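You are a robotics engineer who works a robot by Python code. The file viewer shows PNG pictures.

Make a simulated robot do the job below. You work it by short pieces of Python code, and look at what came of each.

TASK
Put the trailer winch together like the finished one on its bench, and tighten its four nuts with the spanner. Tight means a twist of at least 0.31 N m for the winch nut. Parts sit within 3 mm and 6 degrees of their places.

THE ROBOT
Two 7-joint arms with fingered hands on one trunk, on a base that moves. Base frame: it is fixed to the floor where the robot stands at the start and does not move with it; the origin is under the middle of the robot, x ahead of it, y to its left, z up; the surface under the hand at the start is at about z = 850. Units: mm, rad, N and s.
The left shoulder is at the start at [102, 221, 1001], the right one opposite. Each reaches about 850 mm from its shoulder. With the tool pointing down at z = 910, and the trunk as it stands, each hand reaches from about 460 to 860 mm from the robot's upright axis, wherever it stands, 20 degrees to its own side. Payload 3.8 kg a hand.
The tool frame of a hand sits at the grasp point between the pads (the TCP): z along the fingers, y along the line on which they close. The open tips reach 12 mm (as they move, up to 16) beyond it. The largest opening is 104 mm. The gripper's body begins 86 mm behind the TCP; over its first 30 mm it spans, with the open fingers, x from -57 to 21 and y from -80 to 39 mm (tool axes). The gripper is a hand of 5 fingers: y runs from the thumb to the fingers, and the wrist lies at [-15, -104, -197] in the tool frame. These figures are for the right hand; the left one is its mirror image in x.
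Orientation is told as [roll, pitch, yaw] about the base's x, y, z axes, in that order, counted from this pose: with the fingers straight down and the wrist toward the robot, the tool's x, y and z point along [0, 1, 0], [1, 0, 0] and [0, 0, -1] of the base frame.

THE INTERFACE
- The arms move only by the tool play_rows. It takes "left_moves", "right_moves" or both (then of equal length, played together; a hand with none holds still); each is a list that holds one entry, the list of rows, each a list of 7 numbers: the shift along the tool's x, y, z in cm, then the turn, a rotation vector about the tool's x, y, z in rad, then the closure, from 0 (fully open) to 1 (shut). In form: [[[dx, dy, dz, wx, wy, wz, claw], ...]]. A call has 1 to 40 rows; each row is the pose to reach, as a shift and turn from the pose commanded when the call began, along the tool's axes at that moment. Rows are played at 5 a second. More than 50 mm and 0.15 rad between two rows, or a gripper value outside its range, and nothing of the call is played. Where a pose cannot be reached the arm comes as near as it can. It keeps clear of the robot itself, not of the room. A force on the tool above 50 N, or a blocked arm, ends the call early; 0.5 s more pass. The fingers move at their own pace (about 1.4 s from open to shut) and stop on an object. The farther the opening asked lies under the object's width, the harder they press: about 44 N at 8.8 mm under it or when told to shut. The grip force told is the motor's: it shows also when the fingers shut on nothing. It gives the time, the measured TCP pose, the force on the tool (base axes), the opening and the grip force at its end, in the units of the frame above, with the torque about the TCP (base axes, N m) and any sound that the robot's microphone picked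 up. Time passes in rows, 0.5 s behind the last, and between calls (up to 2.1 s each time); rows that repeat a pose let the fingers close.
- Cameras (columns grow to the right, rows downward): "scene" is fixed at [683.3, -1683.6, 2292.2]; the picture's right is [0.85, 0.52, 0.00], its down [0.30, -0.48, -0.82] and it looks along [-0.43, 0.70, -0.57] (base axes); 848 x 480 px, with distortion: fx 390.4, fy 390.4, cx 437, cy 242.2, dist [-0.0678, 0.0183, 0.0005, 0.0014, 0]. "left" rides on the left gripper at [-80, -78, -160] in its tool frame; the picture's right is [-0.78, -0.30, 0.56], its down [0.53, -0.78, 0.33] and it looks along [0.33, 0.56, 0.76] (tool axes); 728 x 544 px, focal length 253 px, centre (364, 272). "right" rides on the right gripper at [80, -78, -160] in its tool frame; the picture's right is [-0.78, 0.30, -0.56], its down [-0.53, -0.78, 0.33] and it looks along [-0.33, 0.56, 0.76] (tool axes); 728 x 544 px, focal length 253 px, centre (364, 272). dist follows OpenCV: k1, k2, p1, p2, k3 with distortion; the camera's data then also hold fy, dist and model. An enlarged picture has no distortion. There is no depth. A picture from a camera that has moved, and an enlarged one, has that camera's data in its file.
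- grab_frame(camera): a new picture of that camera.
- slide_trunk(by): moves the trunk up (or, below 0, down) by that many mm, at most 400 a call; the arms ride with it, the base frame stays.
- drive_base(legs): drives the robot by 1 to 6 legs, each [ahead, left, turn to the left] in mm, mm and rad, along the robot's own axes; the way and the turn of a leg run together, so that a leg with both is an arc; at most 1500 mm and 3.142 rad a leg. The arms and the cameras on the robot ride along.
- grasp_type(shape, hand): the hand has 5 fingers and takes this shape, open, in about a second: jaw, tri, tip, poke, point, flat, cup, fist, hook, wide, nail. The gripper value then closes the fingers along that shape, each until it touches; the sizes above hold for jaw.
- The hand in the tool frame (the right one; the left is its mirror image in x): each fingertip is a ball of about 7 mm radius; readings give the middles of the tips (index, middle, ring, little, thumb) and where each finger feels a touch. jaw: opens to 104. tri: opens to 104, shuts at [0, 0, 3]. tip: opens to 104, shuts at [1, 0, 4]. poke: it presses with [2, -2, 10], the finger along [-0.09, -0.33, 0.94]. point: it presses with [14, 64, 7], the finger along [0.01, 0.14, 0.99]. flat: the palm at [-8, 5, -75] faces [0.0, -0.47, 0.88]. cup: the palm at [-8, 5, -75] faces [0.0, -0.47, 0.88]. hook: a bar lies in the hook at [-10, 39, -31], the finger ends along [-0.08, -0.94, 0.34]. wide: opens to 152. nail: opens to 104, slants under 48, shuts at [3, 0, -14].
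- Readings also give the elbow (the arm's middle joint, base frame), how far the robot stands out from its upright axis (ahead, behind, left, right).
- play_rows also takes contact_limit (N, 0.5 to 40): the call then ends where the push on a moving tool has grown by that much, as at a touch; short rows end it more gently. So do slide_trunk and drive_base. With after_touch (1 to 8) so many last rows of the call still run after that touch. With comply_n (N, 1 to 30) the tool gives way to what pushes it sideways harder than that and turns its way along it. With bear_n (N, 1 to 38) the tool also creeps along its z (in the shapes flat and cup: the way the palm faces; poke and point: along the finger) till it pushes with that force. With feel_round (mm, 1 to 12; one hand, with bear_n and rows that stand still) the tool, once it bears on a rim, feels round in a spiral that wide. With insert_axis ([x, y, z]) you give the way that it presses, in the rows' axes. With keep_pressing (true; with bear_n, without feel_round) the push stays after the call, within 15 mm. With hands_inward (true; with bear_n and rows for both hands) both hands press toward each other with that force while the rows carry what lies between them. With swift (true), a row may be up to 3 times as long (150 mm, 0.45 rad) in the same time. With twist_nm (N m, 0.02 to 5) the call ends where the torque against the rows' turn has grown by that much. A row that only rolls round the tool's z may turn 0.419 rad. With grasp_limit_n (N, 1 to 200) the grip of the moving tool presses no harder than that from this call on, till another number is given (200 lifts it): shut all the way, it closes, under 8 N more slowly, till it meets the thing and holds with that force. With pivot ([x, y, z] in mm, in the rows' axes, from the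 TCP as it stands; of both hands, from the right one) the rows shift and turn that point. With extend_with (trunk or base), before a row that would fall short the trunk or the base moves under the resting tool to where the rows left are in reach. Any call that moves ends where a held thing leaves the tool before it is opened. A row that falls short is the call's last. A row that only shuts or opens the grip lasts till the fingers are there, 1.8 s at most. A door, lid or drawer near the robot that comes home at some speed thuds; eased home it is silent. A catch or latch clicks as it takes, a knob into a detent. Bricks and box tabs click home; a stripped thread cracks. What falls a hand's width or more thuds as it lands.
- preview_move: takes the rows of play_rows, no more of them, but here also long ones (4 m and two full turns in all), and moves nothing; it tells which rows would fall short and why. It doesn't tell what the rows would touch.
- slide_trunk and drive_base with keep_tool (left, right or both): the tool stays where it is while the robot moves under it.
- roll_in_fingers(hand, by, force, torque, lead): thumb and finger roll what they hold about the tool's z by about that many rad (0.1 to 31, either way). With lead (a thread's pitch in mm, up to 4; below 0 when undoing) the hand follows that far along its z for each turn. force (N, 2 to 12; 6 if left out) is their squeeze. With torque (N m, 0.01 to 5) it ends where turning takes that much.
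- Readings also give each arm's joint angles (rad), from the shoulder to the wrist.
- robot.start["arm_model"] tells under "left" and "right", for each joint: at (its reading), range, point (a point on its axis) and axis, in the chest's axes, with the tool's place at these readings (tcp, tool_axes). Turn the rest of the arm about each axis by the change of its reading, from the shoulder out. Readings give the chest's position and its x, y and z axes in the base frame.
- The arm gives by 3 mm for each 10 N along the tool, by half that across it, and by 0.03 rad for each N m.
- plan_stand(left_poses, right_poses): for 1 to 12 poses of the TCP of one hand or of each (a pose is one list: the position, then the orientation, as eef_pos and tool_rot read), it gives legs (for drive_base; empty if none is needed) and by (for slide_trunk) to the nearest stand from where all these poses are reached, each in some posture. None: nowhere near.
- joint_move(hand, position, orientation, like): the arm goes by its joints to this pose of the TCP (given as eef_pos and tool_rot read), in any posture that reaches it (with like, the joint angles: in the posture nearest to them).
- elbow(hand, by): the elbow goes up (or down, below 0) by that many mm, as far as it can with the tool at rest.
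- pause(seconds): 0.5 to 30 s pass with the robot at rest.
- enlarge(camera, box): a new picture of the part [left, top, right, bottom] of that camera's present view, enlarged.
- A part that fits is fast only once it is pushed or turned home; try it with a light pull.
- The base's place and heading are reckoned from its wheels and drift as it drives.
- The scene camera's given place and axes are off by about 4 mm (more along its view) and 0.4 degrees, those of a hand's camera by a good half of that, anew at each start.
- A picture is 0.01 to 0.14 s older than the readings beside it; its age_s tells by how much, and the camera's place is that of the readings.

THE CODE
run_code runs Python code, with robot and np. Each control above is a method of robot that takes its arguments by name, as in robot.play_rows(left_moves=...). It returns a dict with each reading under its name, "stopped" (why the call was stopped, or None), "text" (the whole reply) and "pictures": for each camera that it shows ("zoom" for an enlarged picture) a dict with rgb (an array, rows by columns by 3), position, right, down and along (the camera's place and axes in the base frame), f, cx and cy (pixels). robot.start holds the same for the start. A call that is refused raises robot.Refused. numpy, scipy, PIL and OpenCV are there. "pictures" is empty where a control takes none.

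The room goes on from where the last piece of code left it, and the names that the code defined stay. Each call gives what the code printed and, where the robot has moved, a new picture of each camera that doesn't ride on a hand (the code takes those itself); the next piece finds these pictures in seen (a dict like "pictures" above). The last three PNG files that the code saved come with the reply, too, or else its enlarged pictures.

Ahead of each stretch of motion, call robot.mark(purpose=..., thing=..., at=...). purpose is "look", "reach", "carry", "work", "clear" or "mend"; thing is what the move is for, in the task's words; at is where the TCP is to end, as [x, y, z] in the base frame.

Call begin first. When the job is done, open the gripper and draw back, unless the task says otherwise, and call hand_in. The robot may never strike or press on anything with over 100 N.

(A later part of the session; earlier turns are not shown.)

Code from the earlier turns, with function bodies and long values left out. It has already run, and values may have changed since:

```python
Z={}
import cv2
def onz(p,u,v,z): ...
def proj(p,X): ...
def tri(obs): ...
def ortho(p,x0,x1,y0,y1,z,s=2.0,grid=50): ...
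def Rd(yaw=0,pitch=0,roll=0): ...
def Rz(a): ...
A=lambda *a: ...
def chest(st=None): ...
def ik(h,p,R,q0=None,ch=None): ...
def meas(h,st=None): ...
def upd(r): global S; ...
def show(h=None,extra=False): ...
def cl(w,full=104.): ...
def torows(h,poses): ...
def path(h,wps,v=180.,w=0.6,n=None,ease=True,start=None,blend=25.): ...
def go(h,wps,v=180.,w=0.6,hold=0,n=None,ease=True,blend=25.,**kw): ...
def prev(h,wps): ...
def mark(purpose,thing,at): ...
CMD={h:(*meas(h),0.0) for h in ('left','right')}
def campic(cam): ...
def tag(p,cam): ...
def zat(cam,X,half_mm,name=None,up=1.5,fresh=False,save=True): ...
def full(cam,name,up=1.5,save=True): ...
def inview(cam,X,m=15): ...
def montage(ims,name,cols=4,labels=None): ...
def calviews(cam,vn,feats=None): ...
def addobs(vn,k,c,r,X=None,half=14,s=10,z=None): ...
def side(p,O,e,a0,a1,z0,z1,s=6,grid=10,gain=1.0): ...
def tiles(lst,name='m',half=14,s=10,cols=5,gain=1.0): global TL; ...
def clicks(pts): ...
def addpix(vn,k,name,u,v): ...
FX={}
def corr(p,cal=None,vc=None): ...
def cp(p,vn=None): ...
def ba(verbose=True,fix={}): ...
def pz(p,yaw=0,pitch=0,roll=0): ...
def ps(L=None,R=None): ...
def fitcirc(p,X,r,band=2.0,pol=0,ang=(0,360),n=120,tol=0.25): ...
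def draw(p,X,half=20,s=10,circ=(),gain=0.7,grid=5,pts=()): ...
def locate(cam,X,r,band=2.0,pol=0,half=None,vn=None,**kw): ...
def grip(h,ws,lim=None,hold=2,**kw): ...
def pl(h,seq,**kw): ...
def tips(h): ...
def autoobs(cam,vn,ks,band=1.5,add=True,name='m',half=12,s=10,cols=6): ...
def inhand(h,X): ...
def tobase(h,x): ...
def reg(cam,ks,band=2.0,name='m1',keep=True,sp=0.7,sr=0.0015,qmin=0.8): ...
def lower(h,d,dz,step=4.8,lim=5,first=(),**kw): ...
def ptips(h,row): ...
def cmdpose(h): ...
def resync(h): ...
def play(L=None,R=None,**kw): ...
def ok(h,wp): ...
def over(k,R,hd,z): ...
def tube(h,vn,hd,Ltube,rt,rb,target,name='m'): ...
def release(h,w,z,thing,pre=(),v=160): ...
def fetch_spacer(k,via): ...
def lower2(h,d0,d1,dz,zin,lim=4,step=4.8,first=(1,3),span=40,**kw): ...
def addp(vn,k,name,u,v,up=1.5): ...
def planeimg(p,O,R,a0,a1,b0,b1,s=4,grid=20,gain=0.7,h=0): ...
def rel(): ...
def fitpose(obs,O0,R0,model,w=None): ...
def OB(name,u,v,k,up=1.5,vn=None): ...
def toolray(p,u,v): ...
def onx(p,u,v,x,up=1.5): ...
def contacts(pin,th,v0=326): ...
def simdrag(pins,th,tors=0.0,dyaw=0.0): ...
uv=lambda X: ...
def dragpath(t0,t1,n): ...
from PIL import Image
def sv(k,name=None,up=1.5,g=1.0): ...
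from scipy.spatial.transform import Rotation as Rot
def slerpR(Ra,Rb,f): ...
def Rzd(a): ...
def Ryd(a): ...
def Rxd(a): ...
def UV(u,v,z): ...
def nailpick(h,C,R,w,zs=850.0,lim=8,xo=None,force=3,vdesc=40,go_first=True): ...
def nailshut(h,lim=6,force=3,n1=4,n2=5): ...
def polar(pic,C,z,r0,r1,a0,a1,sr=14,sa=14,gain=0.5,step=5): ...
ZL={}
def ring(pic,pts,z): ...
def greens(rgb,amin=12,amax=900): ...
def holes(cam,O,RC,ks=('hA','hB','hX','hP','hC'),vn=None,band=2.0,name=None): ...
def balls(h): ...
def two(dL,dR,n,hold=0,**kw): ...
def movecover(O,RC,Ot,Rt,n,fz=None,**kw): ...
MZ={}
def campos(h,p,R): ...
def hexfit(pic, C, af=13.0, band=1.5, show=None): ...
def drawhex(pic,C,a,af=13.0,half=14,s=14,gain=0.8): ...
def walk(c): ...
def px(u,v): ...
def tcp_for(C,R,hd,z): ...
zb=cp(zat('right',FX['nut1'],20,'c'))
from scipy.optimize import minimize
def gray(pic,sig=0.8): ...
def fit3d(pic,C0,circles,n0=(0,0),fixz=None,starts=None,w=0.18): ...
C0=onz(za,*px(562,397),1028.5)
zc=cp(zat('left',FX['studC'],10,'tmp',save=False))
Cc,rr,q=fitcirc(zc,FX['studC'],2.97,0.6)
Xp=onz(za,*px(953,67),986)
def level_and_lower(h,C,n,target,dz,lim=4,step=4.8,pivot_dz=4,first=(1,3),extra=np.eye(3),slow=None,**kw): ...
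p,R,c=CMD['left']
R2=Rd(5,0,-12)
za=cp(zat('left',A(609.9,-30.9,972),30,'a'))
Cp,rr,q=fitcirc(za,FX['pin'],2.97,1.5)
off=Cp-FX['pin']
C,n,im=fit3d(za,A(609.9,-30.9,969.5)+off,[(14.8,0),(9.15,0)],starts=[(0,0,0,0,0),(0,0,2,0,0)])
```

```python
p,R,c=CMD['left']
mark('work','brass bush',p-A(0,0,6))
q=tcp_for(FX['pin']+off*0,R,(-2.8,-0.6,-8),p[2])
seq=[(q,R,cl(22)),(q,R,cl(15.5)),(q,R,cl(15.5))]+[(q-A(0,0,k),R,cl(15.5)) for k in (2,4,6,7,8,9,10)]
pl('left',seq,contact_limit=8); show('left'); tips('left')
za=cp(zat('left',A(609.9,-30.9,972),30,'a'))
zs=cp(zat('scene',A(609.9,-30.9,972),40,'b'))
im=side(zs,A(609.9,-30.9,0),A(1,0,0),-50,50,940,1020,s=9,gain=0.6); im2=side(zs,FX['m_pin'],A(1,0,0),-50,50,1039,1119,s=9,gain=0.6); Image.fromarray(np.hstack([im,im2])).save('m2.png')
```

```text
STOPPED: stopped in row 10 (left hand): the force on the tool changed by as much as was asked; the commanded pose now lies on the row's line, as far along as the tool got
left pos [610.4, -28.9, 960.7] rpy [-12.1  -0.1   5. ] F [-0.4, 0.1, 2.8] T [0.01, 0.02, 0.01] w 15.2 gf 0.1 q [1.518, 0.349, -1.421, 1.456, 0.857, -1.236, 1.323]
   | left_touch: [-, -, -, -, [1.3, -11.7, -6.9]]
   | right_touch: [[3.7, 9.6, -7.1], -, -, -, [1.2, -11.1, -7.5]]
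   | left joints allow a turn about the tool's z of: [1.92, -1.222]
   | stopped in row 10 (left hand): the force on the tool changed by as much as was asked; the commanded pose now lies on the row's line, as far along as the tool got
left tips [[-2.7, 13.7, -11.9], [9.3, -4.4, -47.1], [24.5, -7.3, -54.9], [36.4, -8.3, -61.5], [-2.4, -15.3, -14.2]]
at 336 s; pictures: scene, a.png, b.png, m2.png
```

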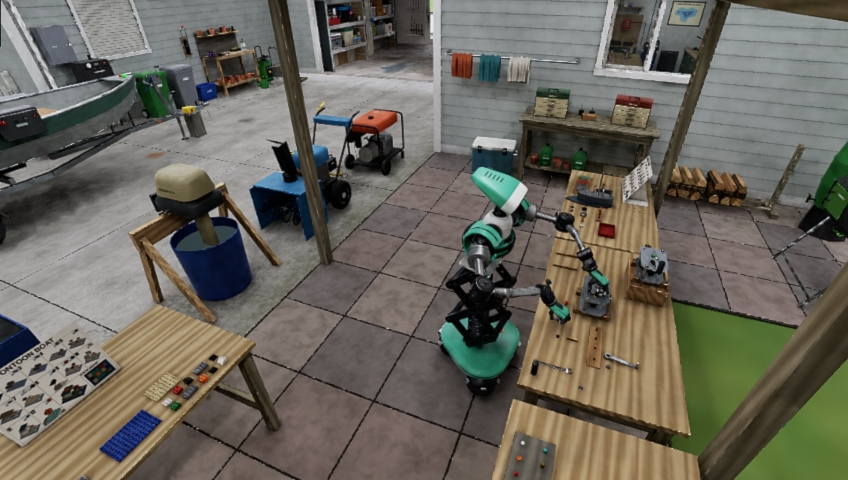

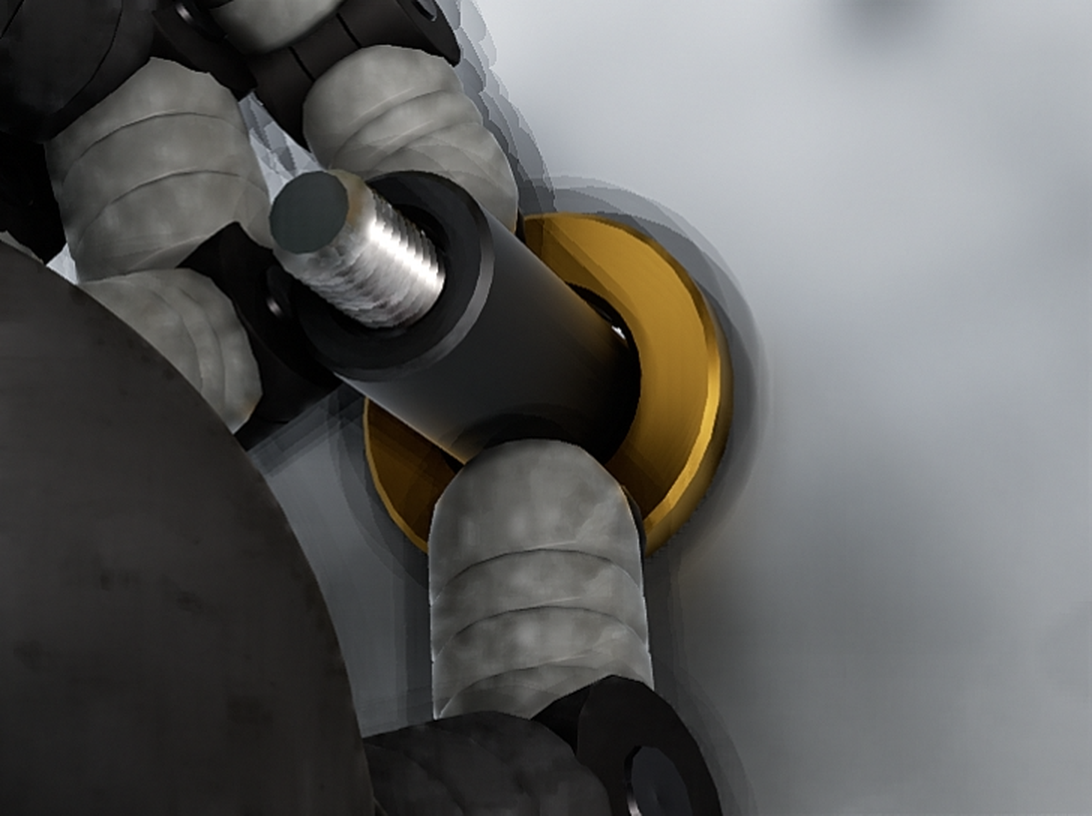

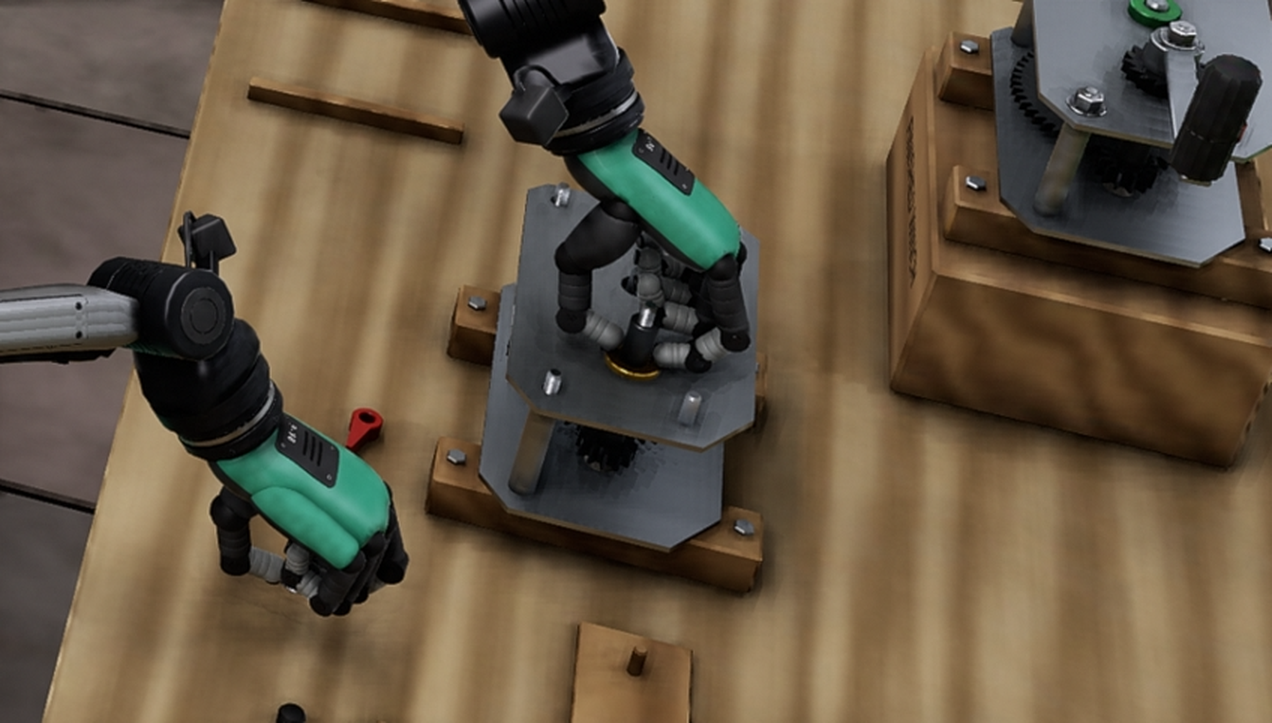

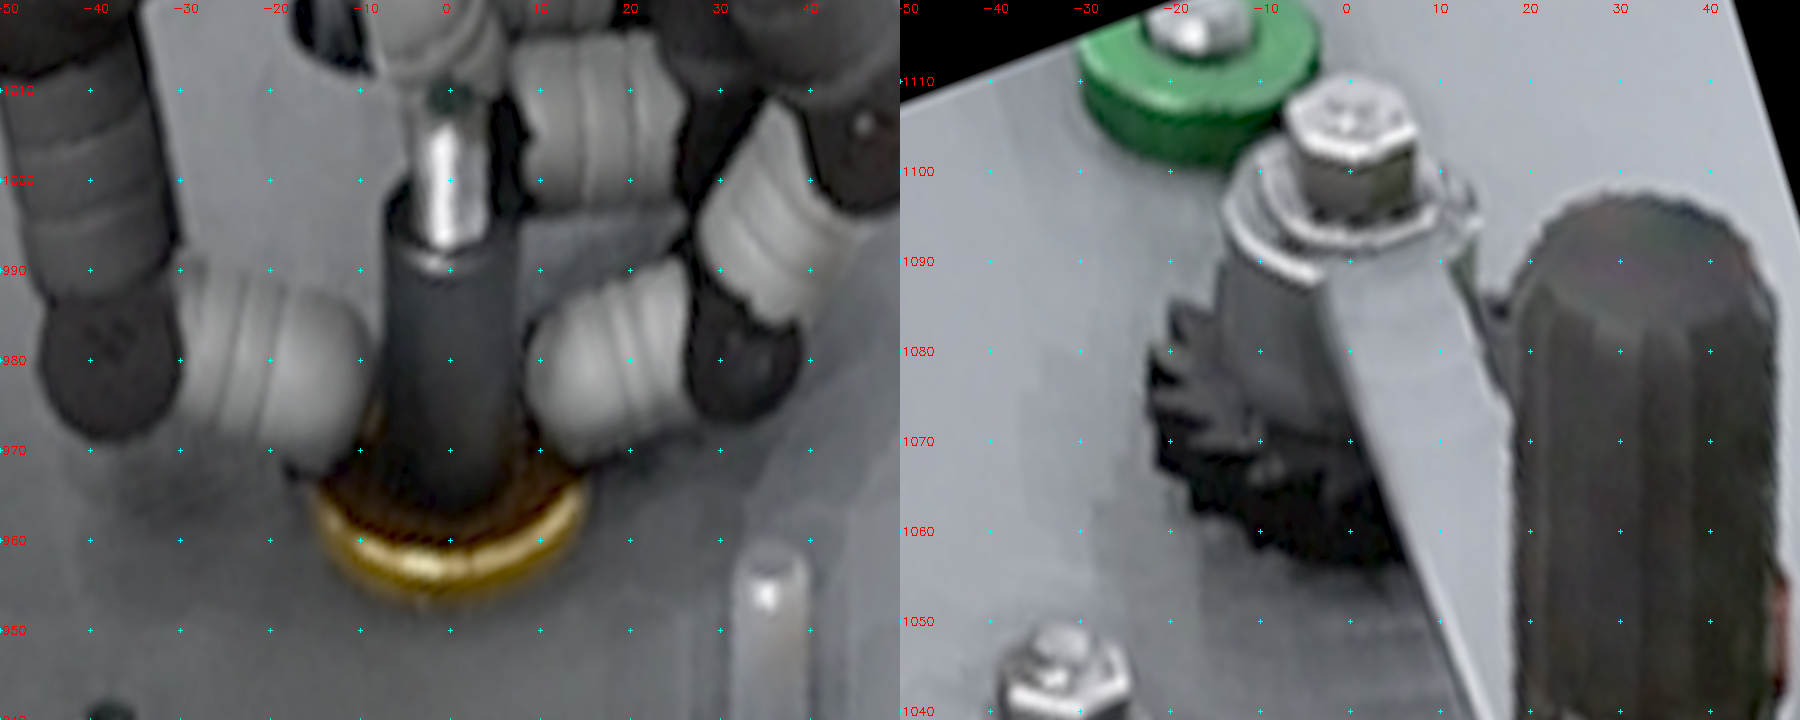

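```python
mp=FX['m_pin']; dzm=mp[2]-FX['pin'][2]; print(dzm)
def orth(pic,C,z,half=45,s=6,gain=0.55):
    im=ortho(pic,C[0]-half,C[0]+half,C[1]-half,C[1]+half,z,s=s,grid=10); return (255*(im/255.)**gain).astype(np.uint8)
def safe(k):
    try: return cp(Z[k])
    except Exception: return Z[k]
a=orth(safe('l3'),FX['ratchet'],860.7); b=orth(safe('l1w'),mp,978+dzm); c_1=orth(safe('l5'),mp+A(18,-18,0),976.5+dzm)
Image.fromarray(np.hstack([a,b,c_1])).save('m1.png')
for (u,v,u2,v2,nm) in ((560,255,468,126,'tip top'),):
    X,res=tri([(MZ['r'],*px(u,v)),(MZ['l'],*px(u2,v2))]); print(nm,X.round(1),res)
for z in (975.5,976.5,977.5): print('r tip top',z,(onz(MZ['r'],*px(560,255),z+dzm)-FX['m_cap']).round(1))
print('r tip foot',(onz(MZ['r'],*px(602,352),964.7+dzm)-FX['m_cap']).round(1))
im=orth(ZL['pawl'],FX['pawl']+A(0,-12,0),865,half=32,s=12,gain=0.8); Image.fromarray(im).save('m2.png')
sv('l5',g=0.6)
```

```text
99.15284301485497
tip top [ 853.1  247.6 1076.1] [0.06 0.06]
r tip top 975.5 [  4.1  44.4 -14. ]
r tip top 976.5 [ -3.2  35.3 -13. ]
r tip top 977.5 [-10.6  26.2 -12. ]
r tip foot [ -5.3  32.5 -24.8]
at 336 s; pictures: m1.png, m2.png, l5.png
```

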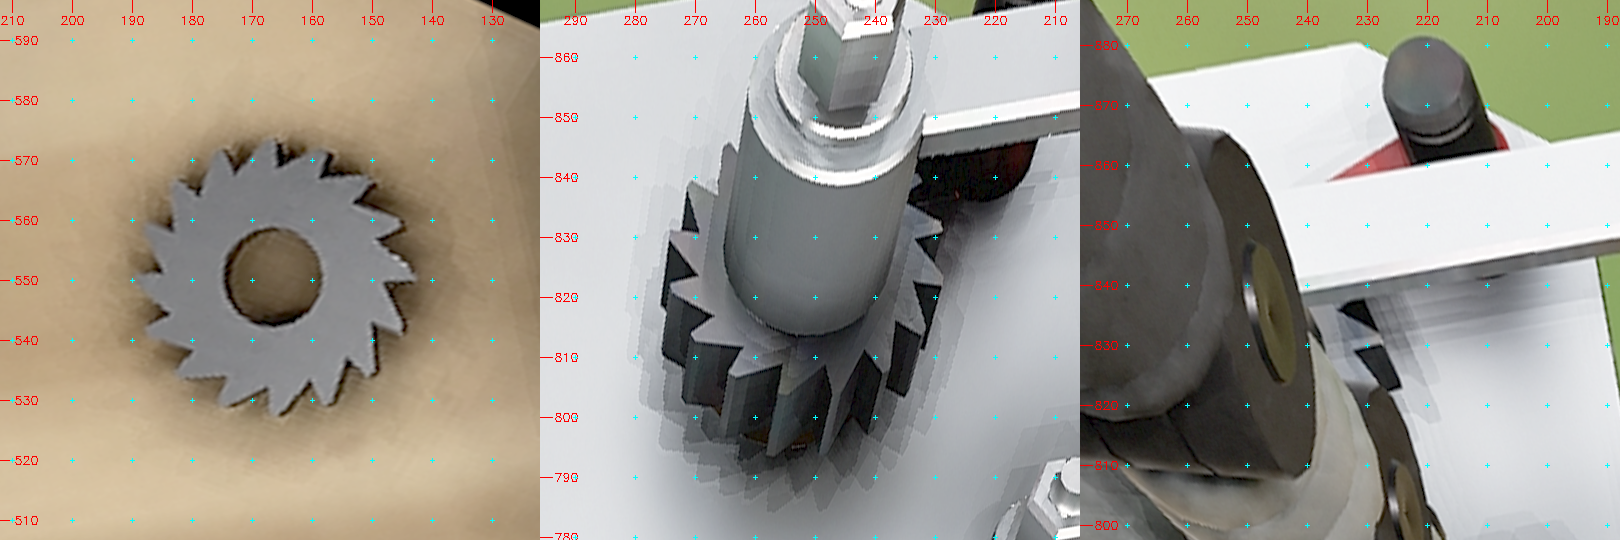

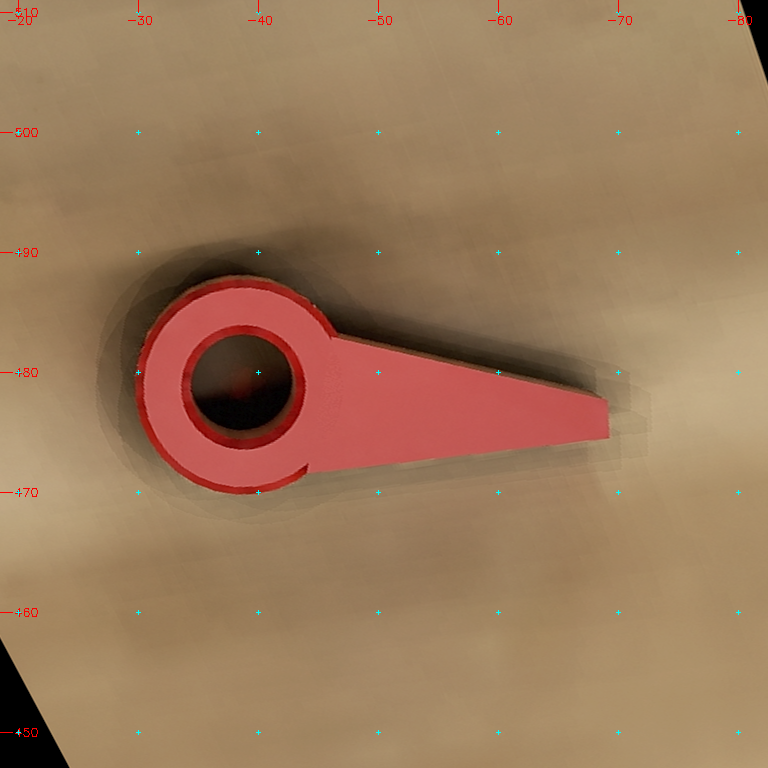

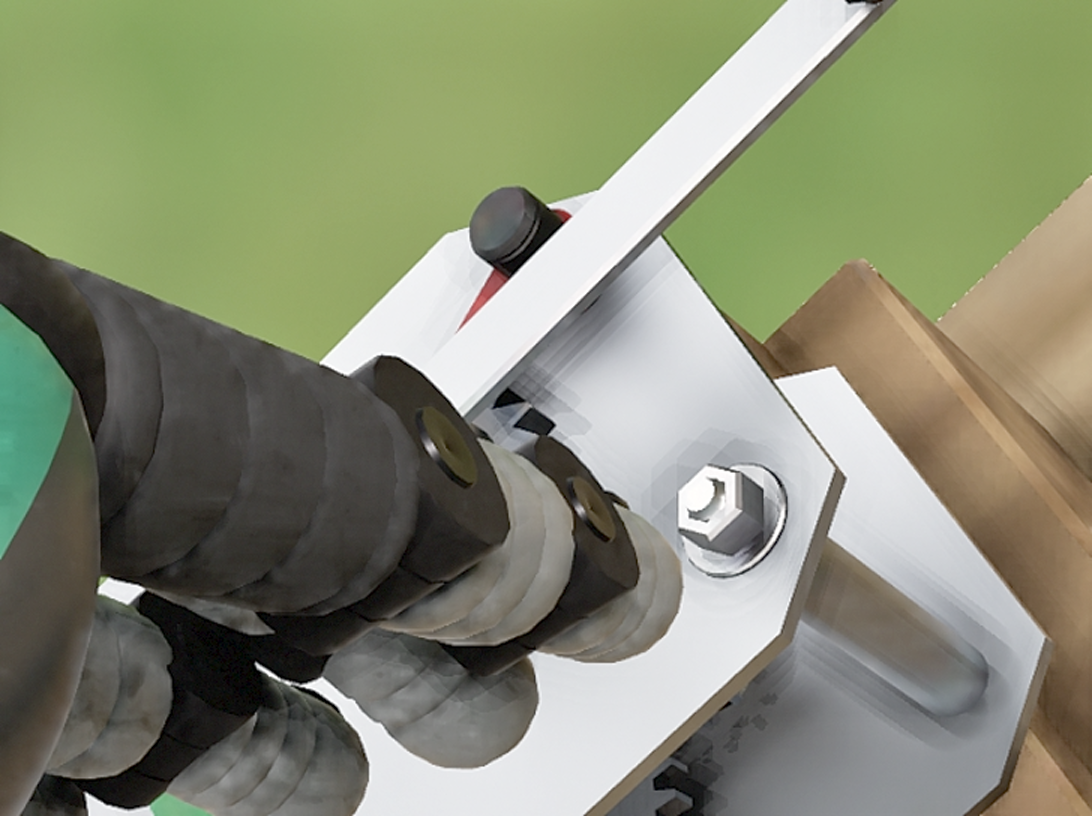

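```python
p,R,c=CMD['left']
Rra=Rd(10,0,-12)
tr_=tcp_for(FX['ratchet'],Rra,(-1.5,-0.2,-12),856)
wl=[(p+A(0,0,62),R,cl(34)),(A(555,165,1005),Rra,cl(49)),(tr_,Rra,cl(49))]
pR,RR_,cR=CMD['right']; RC_=Rd(-8)
tn=tcp_for(FX['studC'],RC_,(3.2,-0.8,-7),979)
wr=[(A(505,-180,985),Rd(3),1.0),(tn,RC_,1.0)]
mark('carry','nut',tn-A(0,0,14))
if ok('left',wl) and ok('right',wr+[(tn-A(0,0,28),RC_,1.0)]):
    Ls=list(path('left',wl,n=20,blend=20)); Rs=list(path('right',wr,n=16)); Rs=[CMD['right']]*4+Rs
    print([(uv(a).round(0).tolist(),round(a[2])) for a,b,c in Ls])
    play(L=Ls+[Ls[-1]],R=Rs+[Rs[-1]]); show(); tips('left'); tips('right')
    vn=reg('right',['studB','studA','axle','pin','studC'],name='m1')
    H=tobase('right',(3.2,-0.8,-16))+A(0,0,2.5); za=cp(zat('right',H,20,'a'),vn); print(H)
    zl=cp(zat('left',FX['ratchet'],36,'c')); C,rr,q=fitcirc(zl,FX['ratchet'],8.3,1.5); print(C.round(2),rr,q,inhand('left',C-A(0,0,2.5)).round(1))
```

```text
[([596.0, -136.0], 962), ([596.0, -136.0], 972), ([596.0, -136.0], 990), ([596.0, -132.0], 1011), ([594.0, -116.0], 1019), ([591.0, -92.0], 1017), ([589.0, -67.0], 1015), ([586.0, -42.0], 1013), ([584.0, -17.0], 1011), ([581.0, 8.0], 1009), ([579.0, 33.0], 1007), ([576.0, 56.0], 1003), ([575.0, 66.0], 987), ([574.0, 67.0], 962), ([574.0, 67.0], 937), ([574.0, 67.0], 912), ([573.0, 67.0], 888), ([573.0, 67.0], 870), ([573.0, 68.0], 860), ([573.0, 68.0], 856)]
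left pos [551.0, 166.5, 856.0] rpy [-11.8  -0.1   9.9] F [0.1, 0.7, -0.7] T [-0.03, 0.0, -0.03] w 49.2 gf 0.0 q [1.25, 0.951, -1.428, 1.864, 0.707, -1.023, 1.351]
right pos [575.8, -79.5, 979.2] rpy [ 0.  -0.1 -7.6] F [-0.6, 0.6, -0.3] T [-0.02, -0.01, 0.0] w 14.1 gf 3.2 q [1.696, 0.604, -1.581, 1.726, -2.185, 1.379, -1.824]
   | right_touch: [[4.4, 9.4, -7.2], -, -, -, [3.0, -11.3, -6.8]]
   | left joints allow a turn about the tool's z of: [0.698, -2.269]
   | right joints allow a turn about the tool's z of: [1.92, -0.873]
left tips [[-1.8, 30.9, -12.8], [9.3, -4.4, -47.1], [24.5, -7.3, -54.9], [36.4, -8.3, -61.5], [-1.3, -31.9, -13.8]]
right tips [[2.9, 13.3, -13.2], [-9.2, -3.1, -55.0], [-25.1, -4.8, -62.3], [-36.8, -6.5, -66.6], [1.9, -15.6, -15.1]]
studA [-0.01 -0.16]; axle [-0.15 -0.5 ]; pin [-0.06 -0.55]; 
reg R22 3 [ 0.2  0.5 -0.2 -0.3  0.1 -0.2] res 0.08
[575.412 -76.22  997.699]
[550.77 168.59 860.7 ] 8.337716876818103 0.9916666666666667 [ 1.6  0.1 -2.6]
at 341 s; pictures: scene, m1.png, a.png, c.png
```

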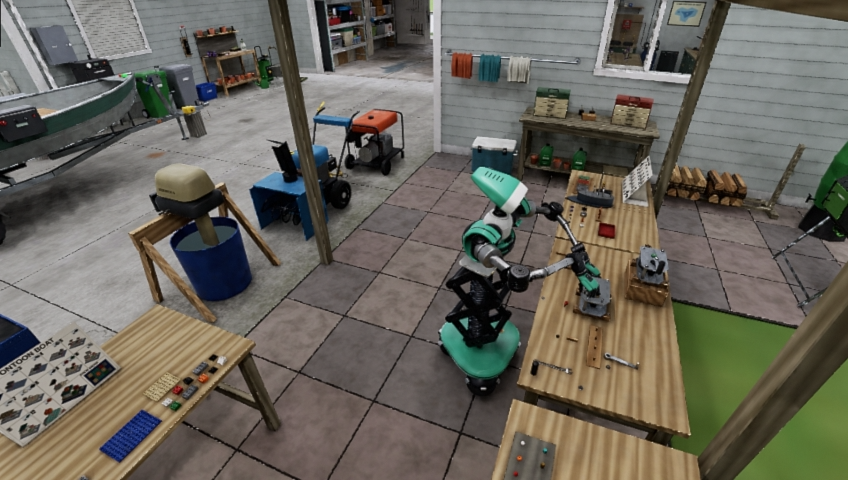

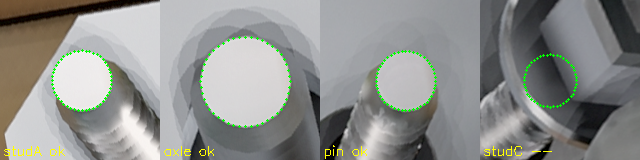

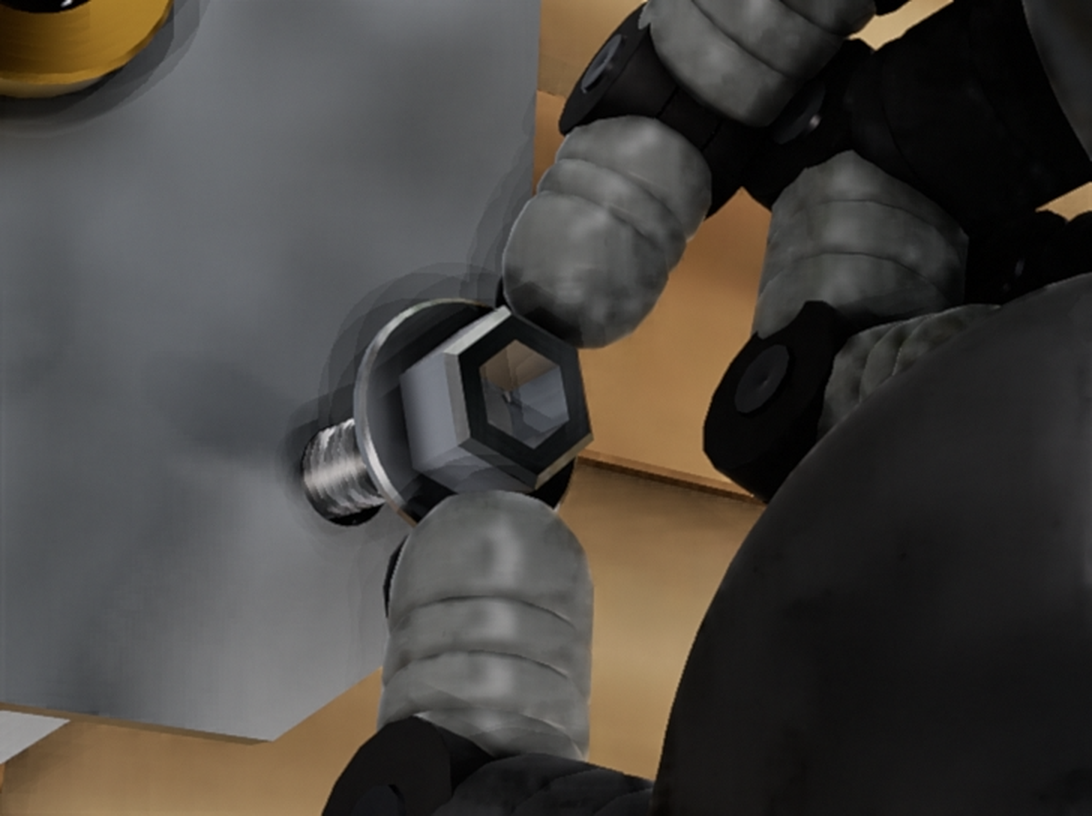

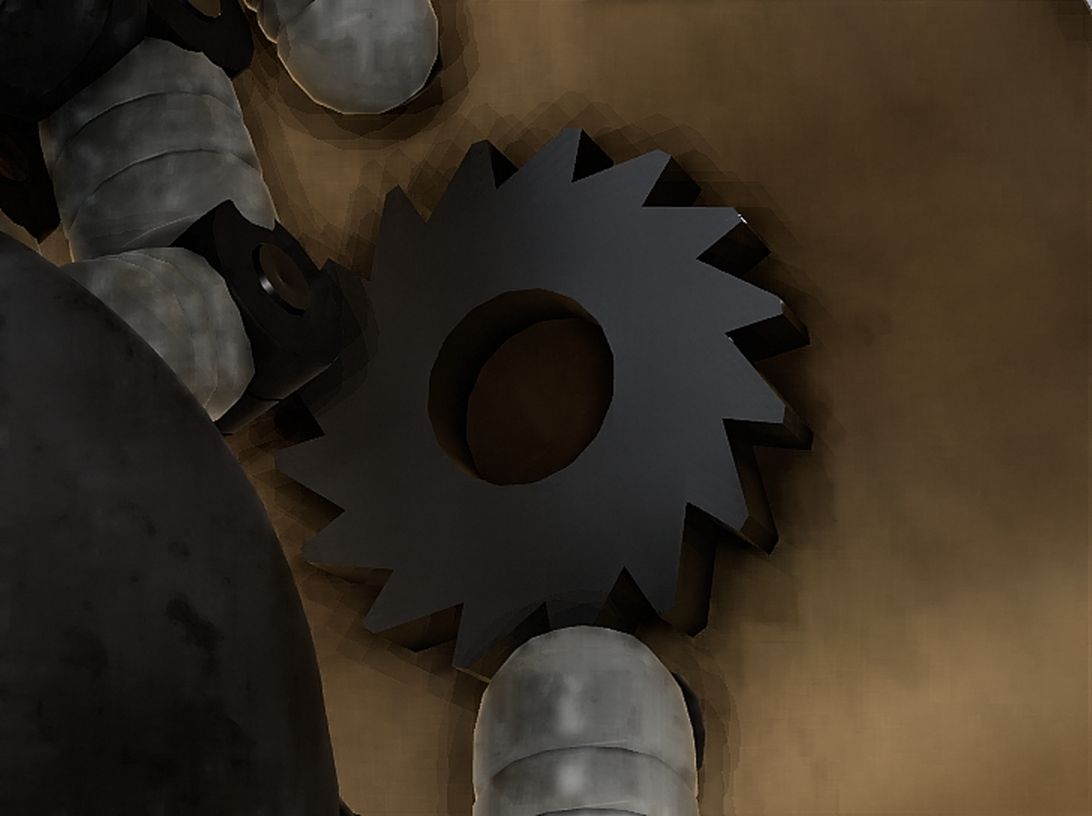

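```python
def nutpose(za,H,span=(-1.5,0,1.5),name='m2'):
    ims=[];out=[]
    d=za['position']-H; az=np.degrees(np.arctan2(d[1],d[0]))
    for dz in span:
        Ct,a,s=hexfit(za,H+A(0,0,dz),af=12.6,band=2.0)
        Cf,rf,q=fitcirc(za,Ct-A(0,0,8.2),10.0,1.6,ang=(az-85,az+45) if za['cam']=='right' else (az-45,az+85))
        print(dz,'top',Ct.round(2),round(a,1),round(s,1),'flange',Cf.round(2),round(rf,2),round(q,2)); out.append((Ct,a,Cf,rf))
        ims+= [drawhex(za,Ct,a,af=12.6,s=10),draw(za,Cf,14,10,[(Cf,rf)])]
    montage(ims,name,cols=4); return out
o=nutpose(za,H); print(FX['studC'])
# reference: the same measure on the nut as it lay level on the bench
o0=nutpose(zb,A(486.85,-203.49,862.5),span=(0,),name='m3')
```

```text
-1.5 top [574.52 -75.57 996.2 ] 49.5 33.2 flange [574.76 -74.94 988.  ] 9.42 0.92
0 top [573.8  -74.69 997.7 ] 49.3 31.1 flange [574.09 -74.11 989.5 ] 9.34 0.92
1.5 top [573.08 -73.82 999.2 ] 46.9 28.6 flange [573.44 -73.62 991.  ] 9.55 0.95
[575.273 -76.776 976.492]
0 top [ 487.01 -203.12  862.5 ] 12.9 35.4 flange [ 486.85 -203.48  854.3 ] 10.09 0.96
at 341 s; pictures: m2.png, m3.png
```

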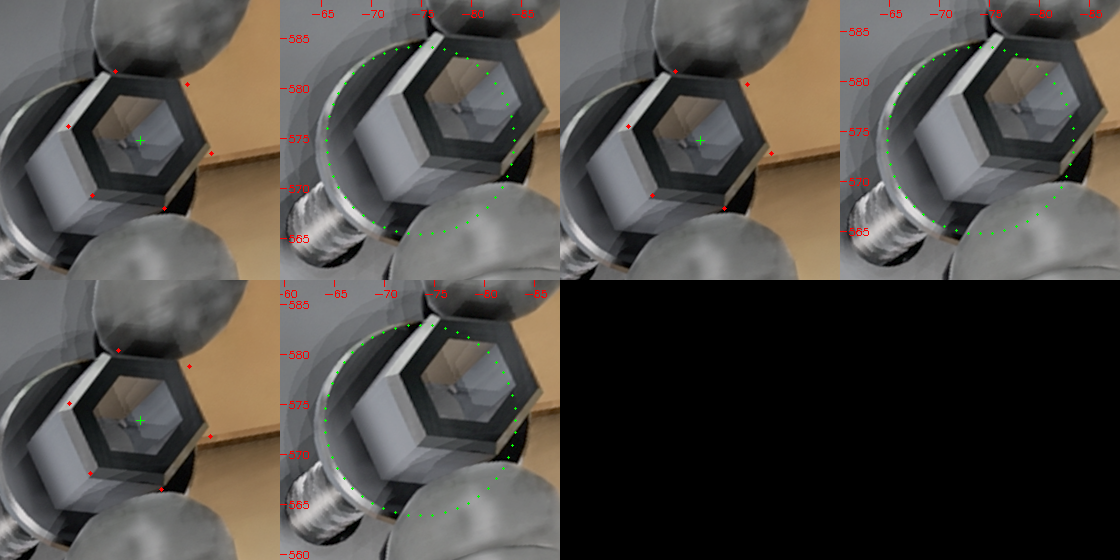

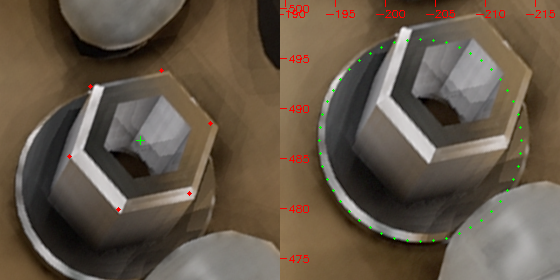

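```python
z0=CMD['right'][0][2]
p,R,c=CMD['right']; d=A(0.1,-1.7,0)
seq=[(p+d-A(0,0,k),R,c) for k in (1,3.5,6.5,9,10.5,11.5,12.5,13.5,14.5,15.5,16.5,17.5)]
pl('right',seq,contact_limit=2.5); show('right'); tips('right'); print(z0-CMD['right'][0][2])
za=cp(zat('right',FX['studC']+A(0,0,5),20,'a')); zat('left',FX['studC'],25,'c'); zat('scene',FX['studC'],30,'b')
```

```text
right pos [575.7, -80.3, 960.0] rpy [ 0.  -0.1 -7.6] F [1.5, 0.2, -0.1] T [-0.02, 0.02, 0.0] w 13.9 gf 3.7 q [1.67, 0.607, -1.599, 1.724, -2.215, 1.353, -1.81]
   | right_touch: [[4.3, 9.8, -6.6], -, -, -, [2.3, -11.0, -6.5]]
   | right joints allow a turn about the tool's z of: [1.92, -0.873]
right tips [[2.9, 13.3, -13.2], [-9.2, -3.1, -55.0], [-25.1, -4.8, -62.3], [-36.8, -6.5, -66.6], [1.9, -15.6, -15.1]]
17.5
at 344 s; pictures: scene, a.png, c.png, b.png
```

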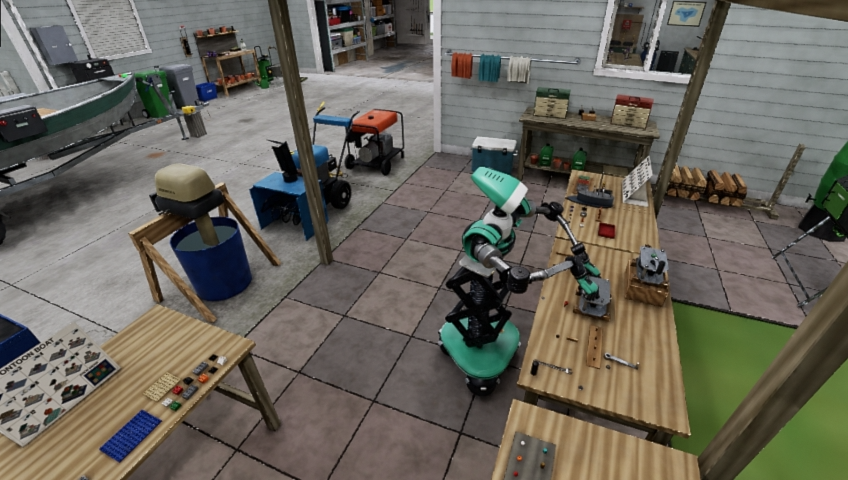

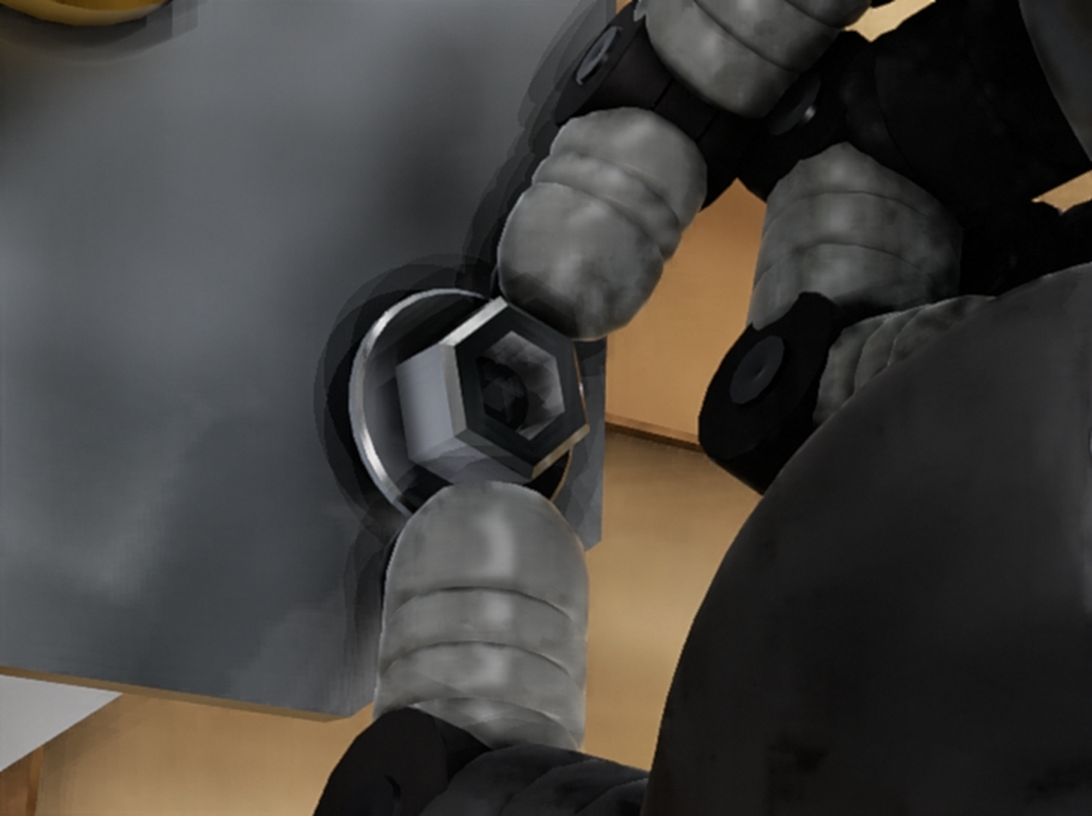

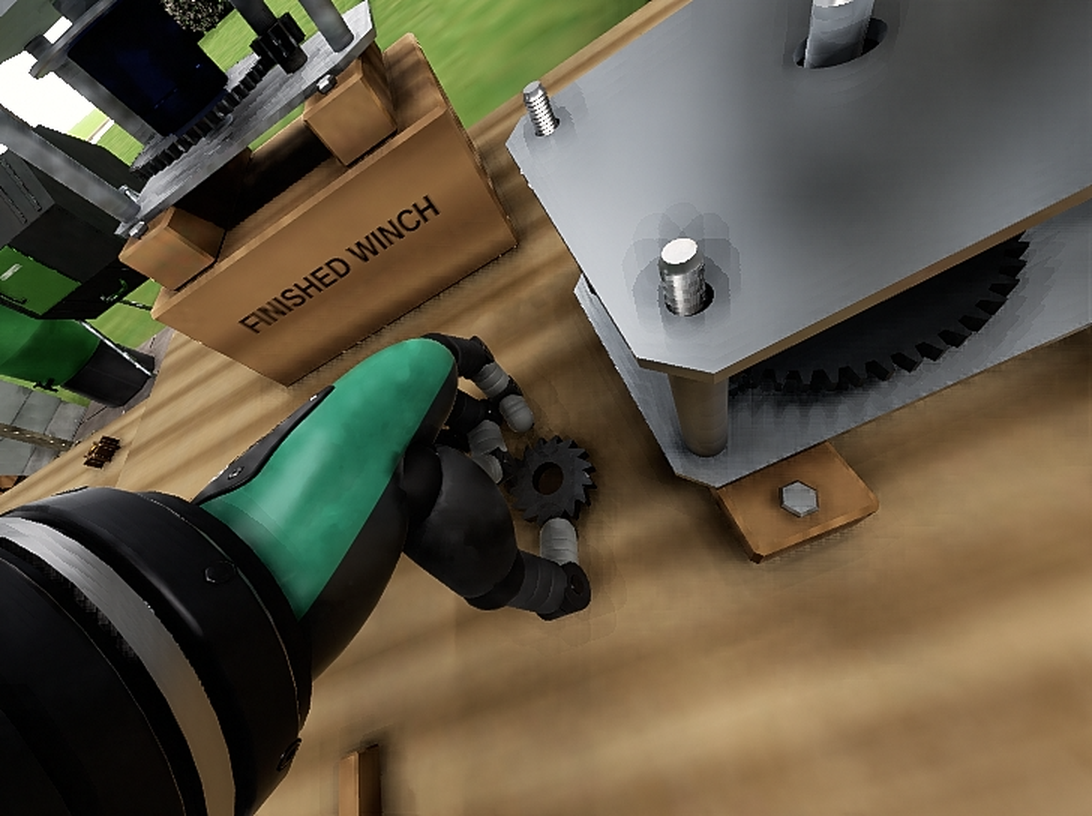

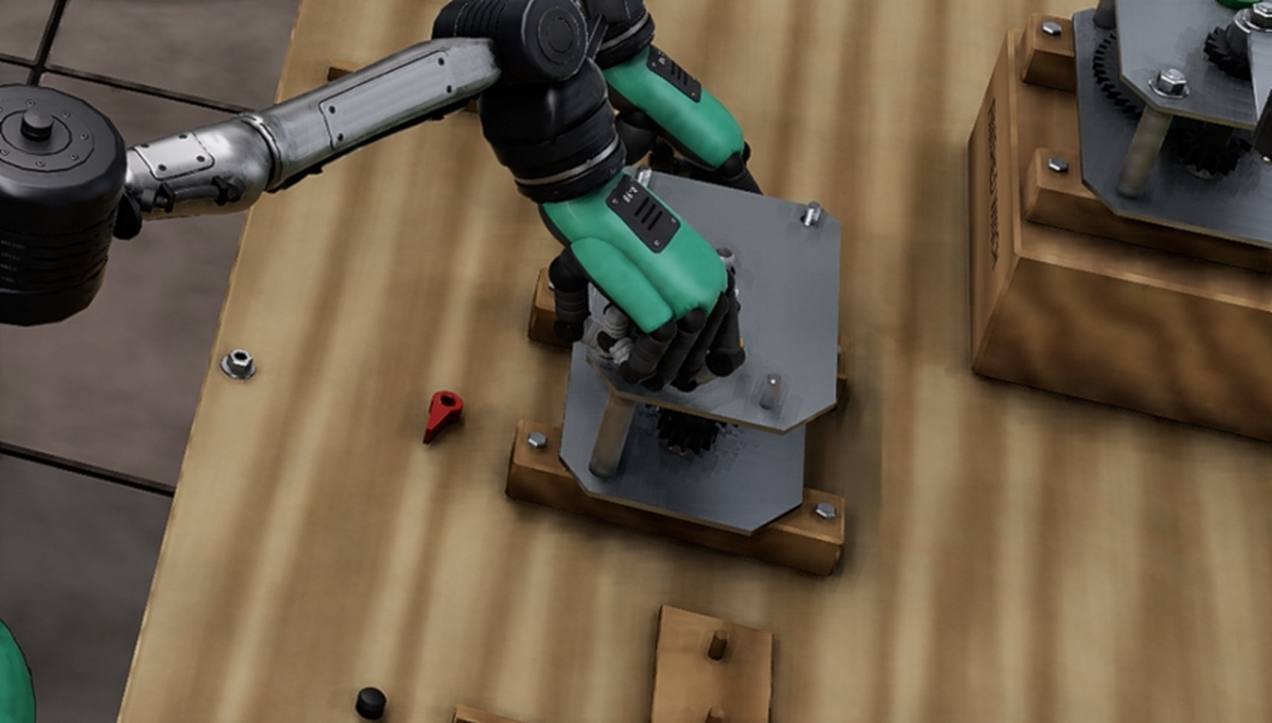

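```python
p,R,c=CMD['right']; z0=p[2]
pl('right',[(p-A(0,0,k),R,c) for k in (1,2,3,4,5,6)],contact_limit=2.0); show('right'); tips('right'); print(z0-CMD['right'][0][2])
za=cp(zat('right',FX['studC']+A(0,0,0),20,'a'))
o=nutpose(za,A(575.3,-77.3,978),span=(-2,0,2))
```

```text
STOPPED: stopped in row 3 (right hand): the force on the tool changed by as much as was asked; the commanded pose now lies on the row's line, as far along as the tool got
right pos [575.3, -82.7, 960.4] rpy [ 0.1 -0.1 -7.7] F [1.4, -0.4, -0.8] T [0.01, -0.01, -0.06] w 13.8 gf 6.2 q [1.669, 0.607, -1.6, 1.723, -2.215, 1.353, -1.808]
   | right_touch: [[4.2, 9.9, -7.1], -, -, -, [3.0, -10.8, -6.8]]
   | right joints allow a turn about the tool's z of: [1.92, -0.873]
   | stopped in row 3 (right hand): the force on the tool changed by as much as was asked; the commanded pose now lies on the row's line, as far along as the tool got
right tips [[2.9, 13.3, -13.2], [-8.8, -2.9, -57.9], [-25.6, -4.1, -64.7], [-37.1, -6.0, -69.6], [3.2, -15.8, -14.6]]
0.5
-2 top [576.84 -77.35 976.  ] 52.0 33.7 flange [576.3  -77.18 967.8 ] 10.5 0.95
0 top [575.88 -76.18 978.  ] 52.4 35.6 flange [575.42 -75.82 969.8 ] 10.15 0.96
2 top [574.77 -74.96 980.  ] 52.6 36.3 flange [574.54 -74.74 971.8 ] 10.04 0.98
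at 345 s; pictures: scene, a.png, m2.png
```

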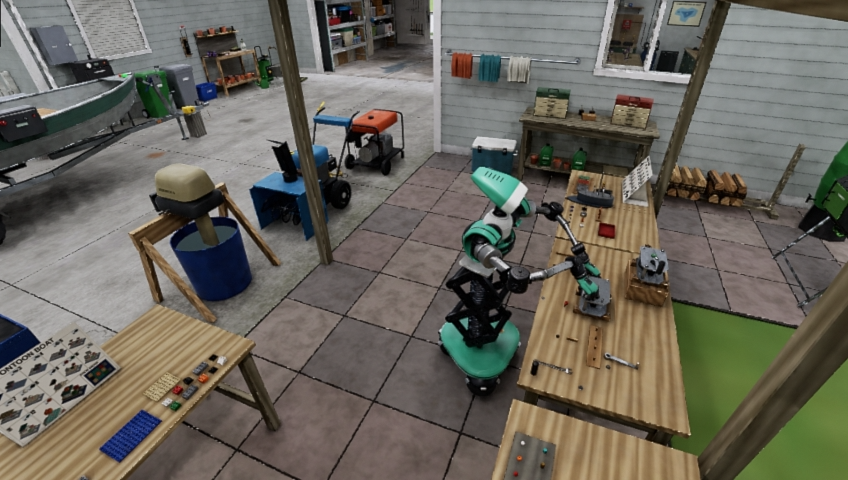

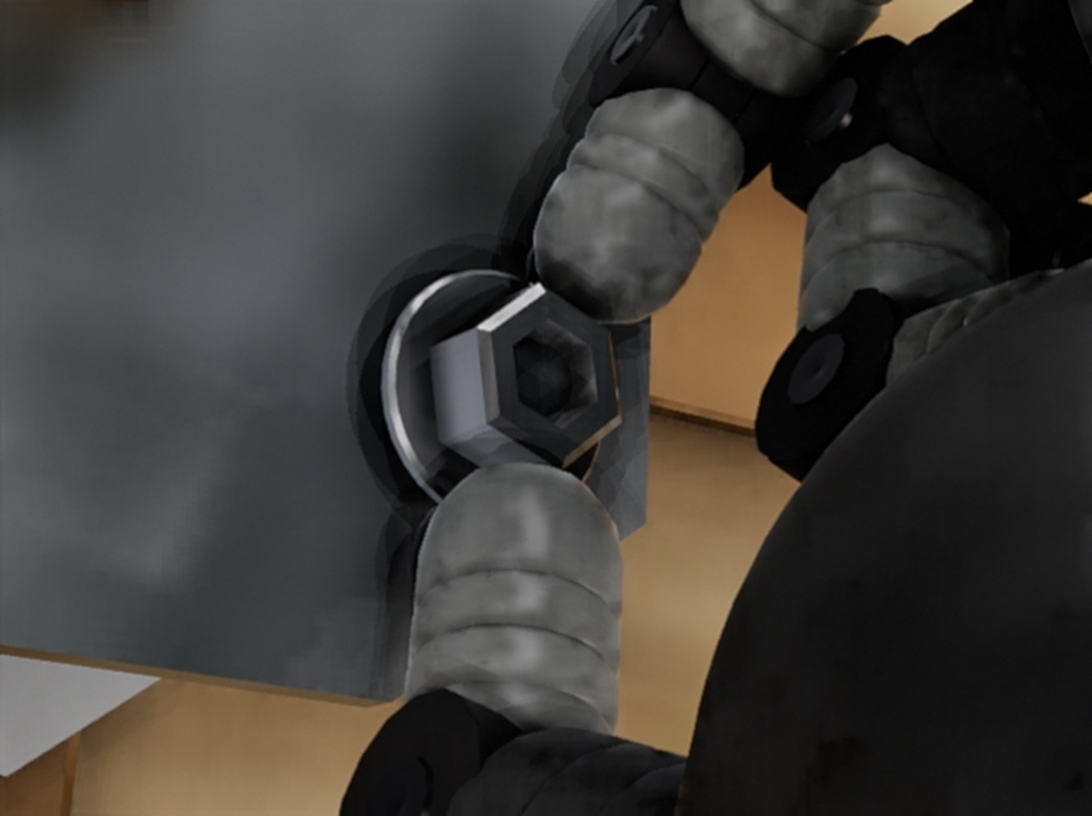

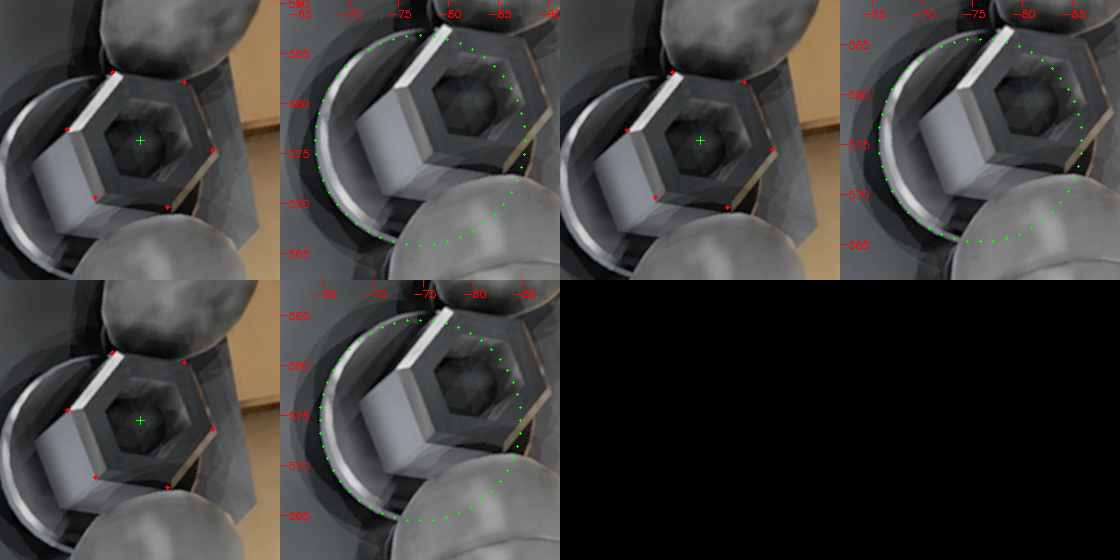

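```python
mark('work','nut',CMD['right'][0]-A(0,0,4))
r=robot.roll_in_fingers(hand='right',by=25,force=6,torque=0.05,lead=1.25); upd(r); print(r['text'])
za=cp(zat('right',FX['studC'],20,'a'))
```

```text
time: 404.4
left_eef_pos: [551.0, 166.6, 856.0]
left_tool_rot: [-0.207, -0.001, 0.17]
left_wrist_force: [0.2, 0.2, 0.0]
left_wrist_torque: [-0.03, 0.0, 0.0]
left_gripper_width: 49.2
left_gripper_force: 0.0
left_shape: nail
left_fingertips: [[-1.8, 30.9, -12.8], [9.3, -4.4, -47.1], [24.5, -7.3, -54.9], [36.4, -8.3, -61.5], [-1.3, -31.9, -13.8]]
left_joint angles: [1.25, 0.951, -1.428, 1.864, 0.707, -1.023, 1.351]
left_elbow: [222.7, 440.7, 1097.4]
right_eef_pos: [576.3, -81.3, 957.7]
right_tool_rot: [0.001, -0.001, -0.133]
right_wrist_force: [0.1, -0.1, 0.0]
right_wrist_torque: [-0.01, 0.02, -0.03]
right_gripper_width: 22.5
right_gripper_force: 0.2
right_shape: nail
right_fingertips: [[3.1, 18.6, -14.0], [-9.0, -3.1, -50.3], [-24.7, -6.2, -57.6], [-37.0, -7.1, -64.6], [4.2, -18.4, -14.9]]
right_joint angles: [1.663, 0.607, -1.604, 1.724, -2.222, 1.347, -1.805]
right_elbow: [299.8, -362.8, 1169.6]
trunk travel left (down, up): [-251.0, 205.0]
robot x, y, heading: [4.2, 2.3, -0.001]
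stands out: [637.0, 316.0, 512.0, 428.0]
chest position: [3.0, 0.4, 1179.5]
chest axes: [[0.9937, 0.0, -0.1119], [-0.0001, 1.0, 0.0], [0.1119, 0.0001, 0.9937]]
fingers rolled: 20.036
strokes: 30
at 404 s; pictures: scene, a.png
```

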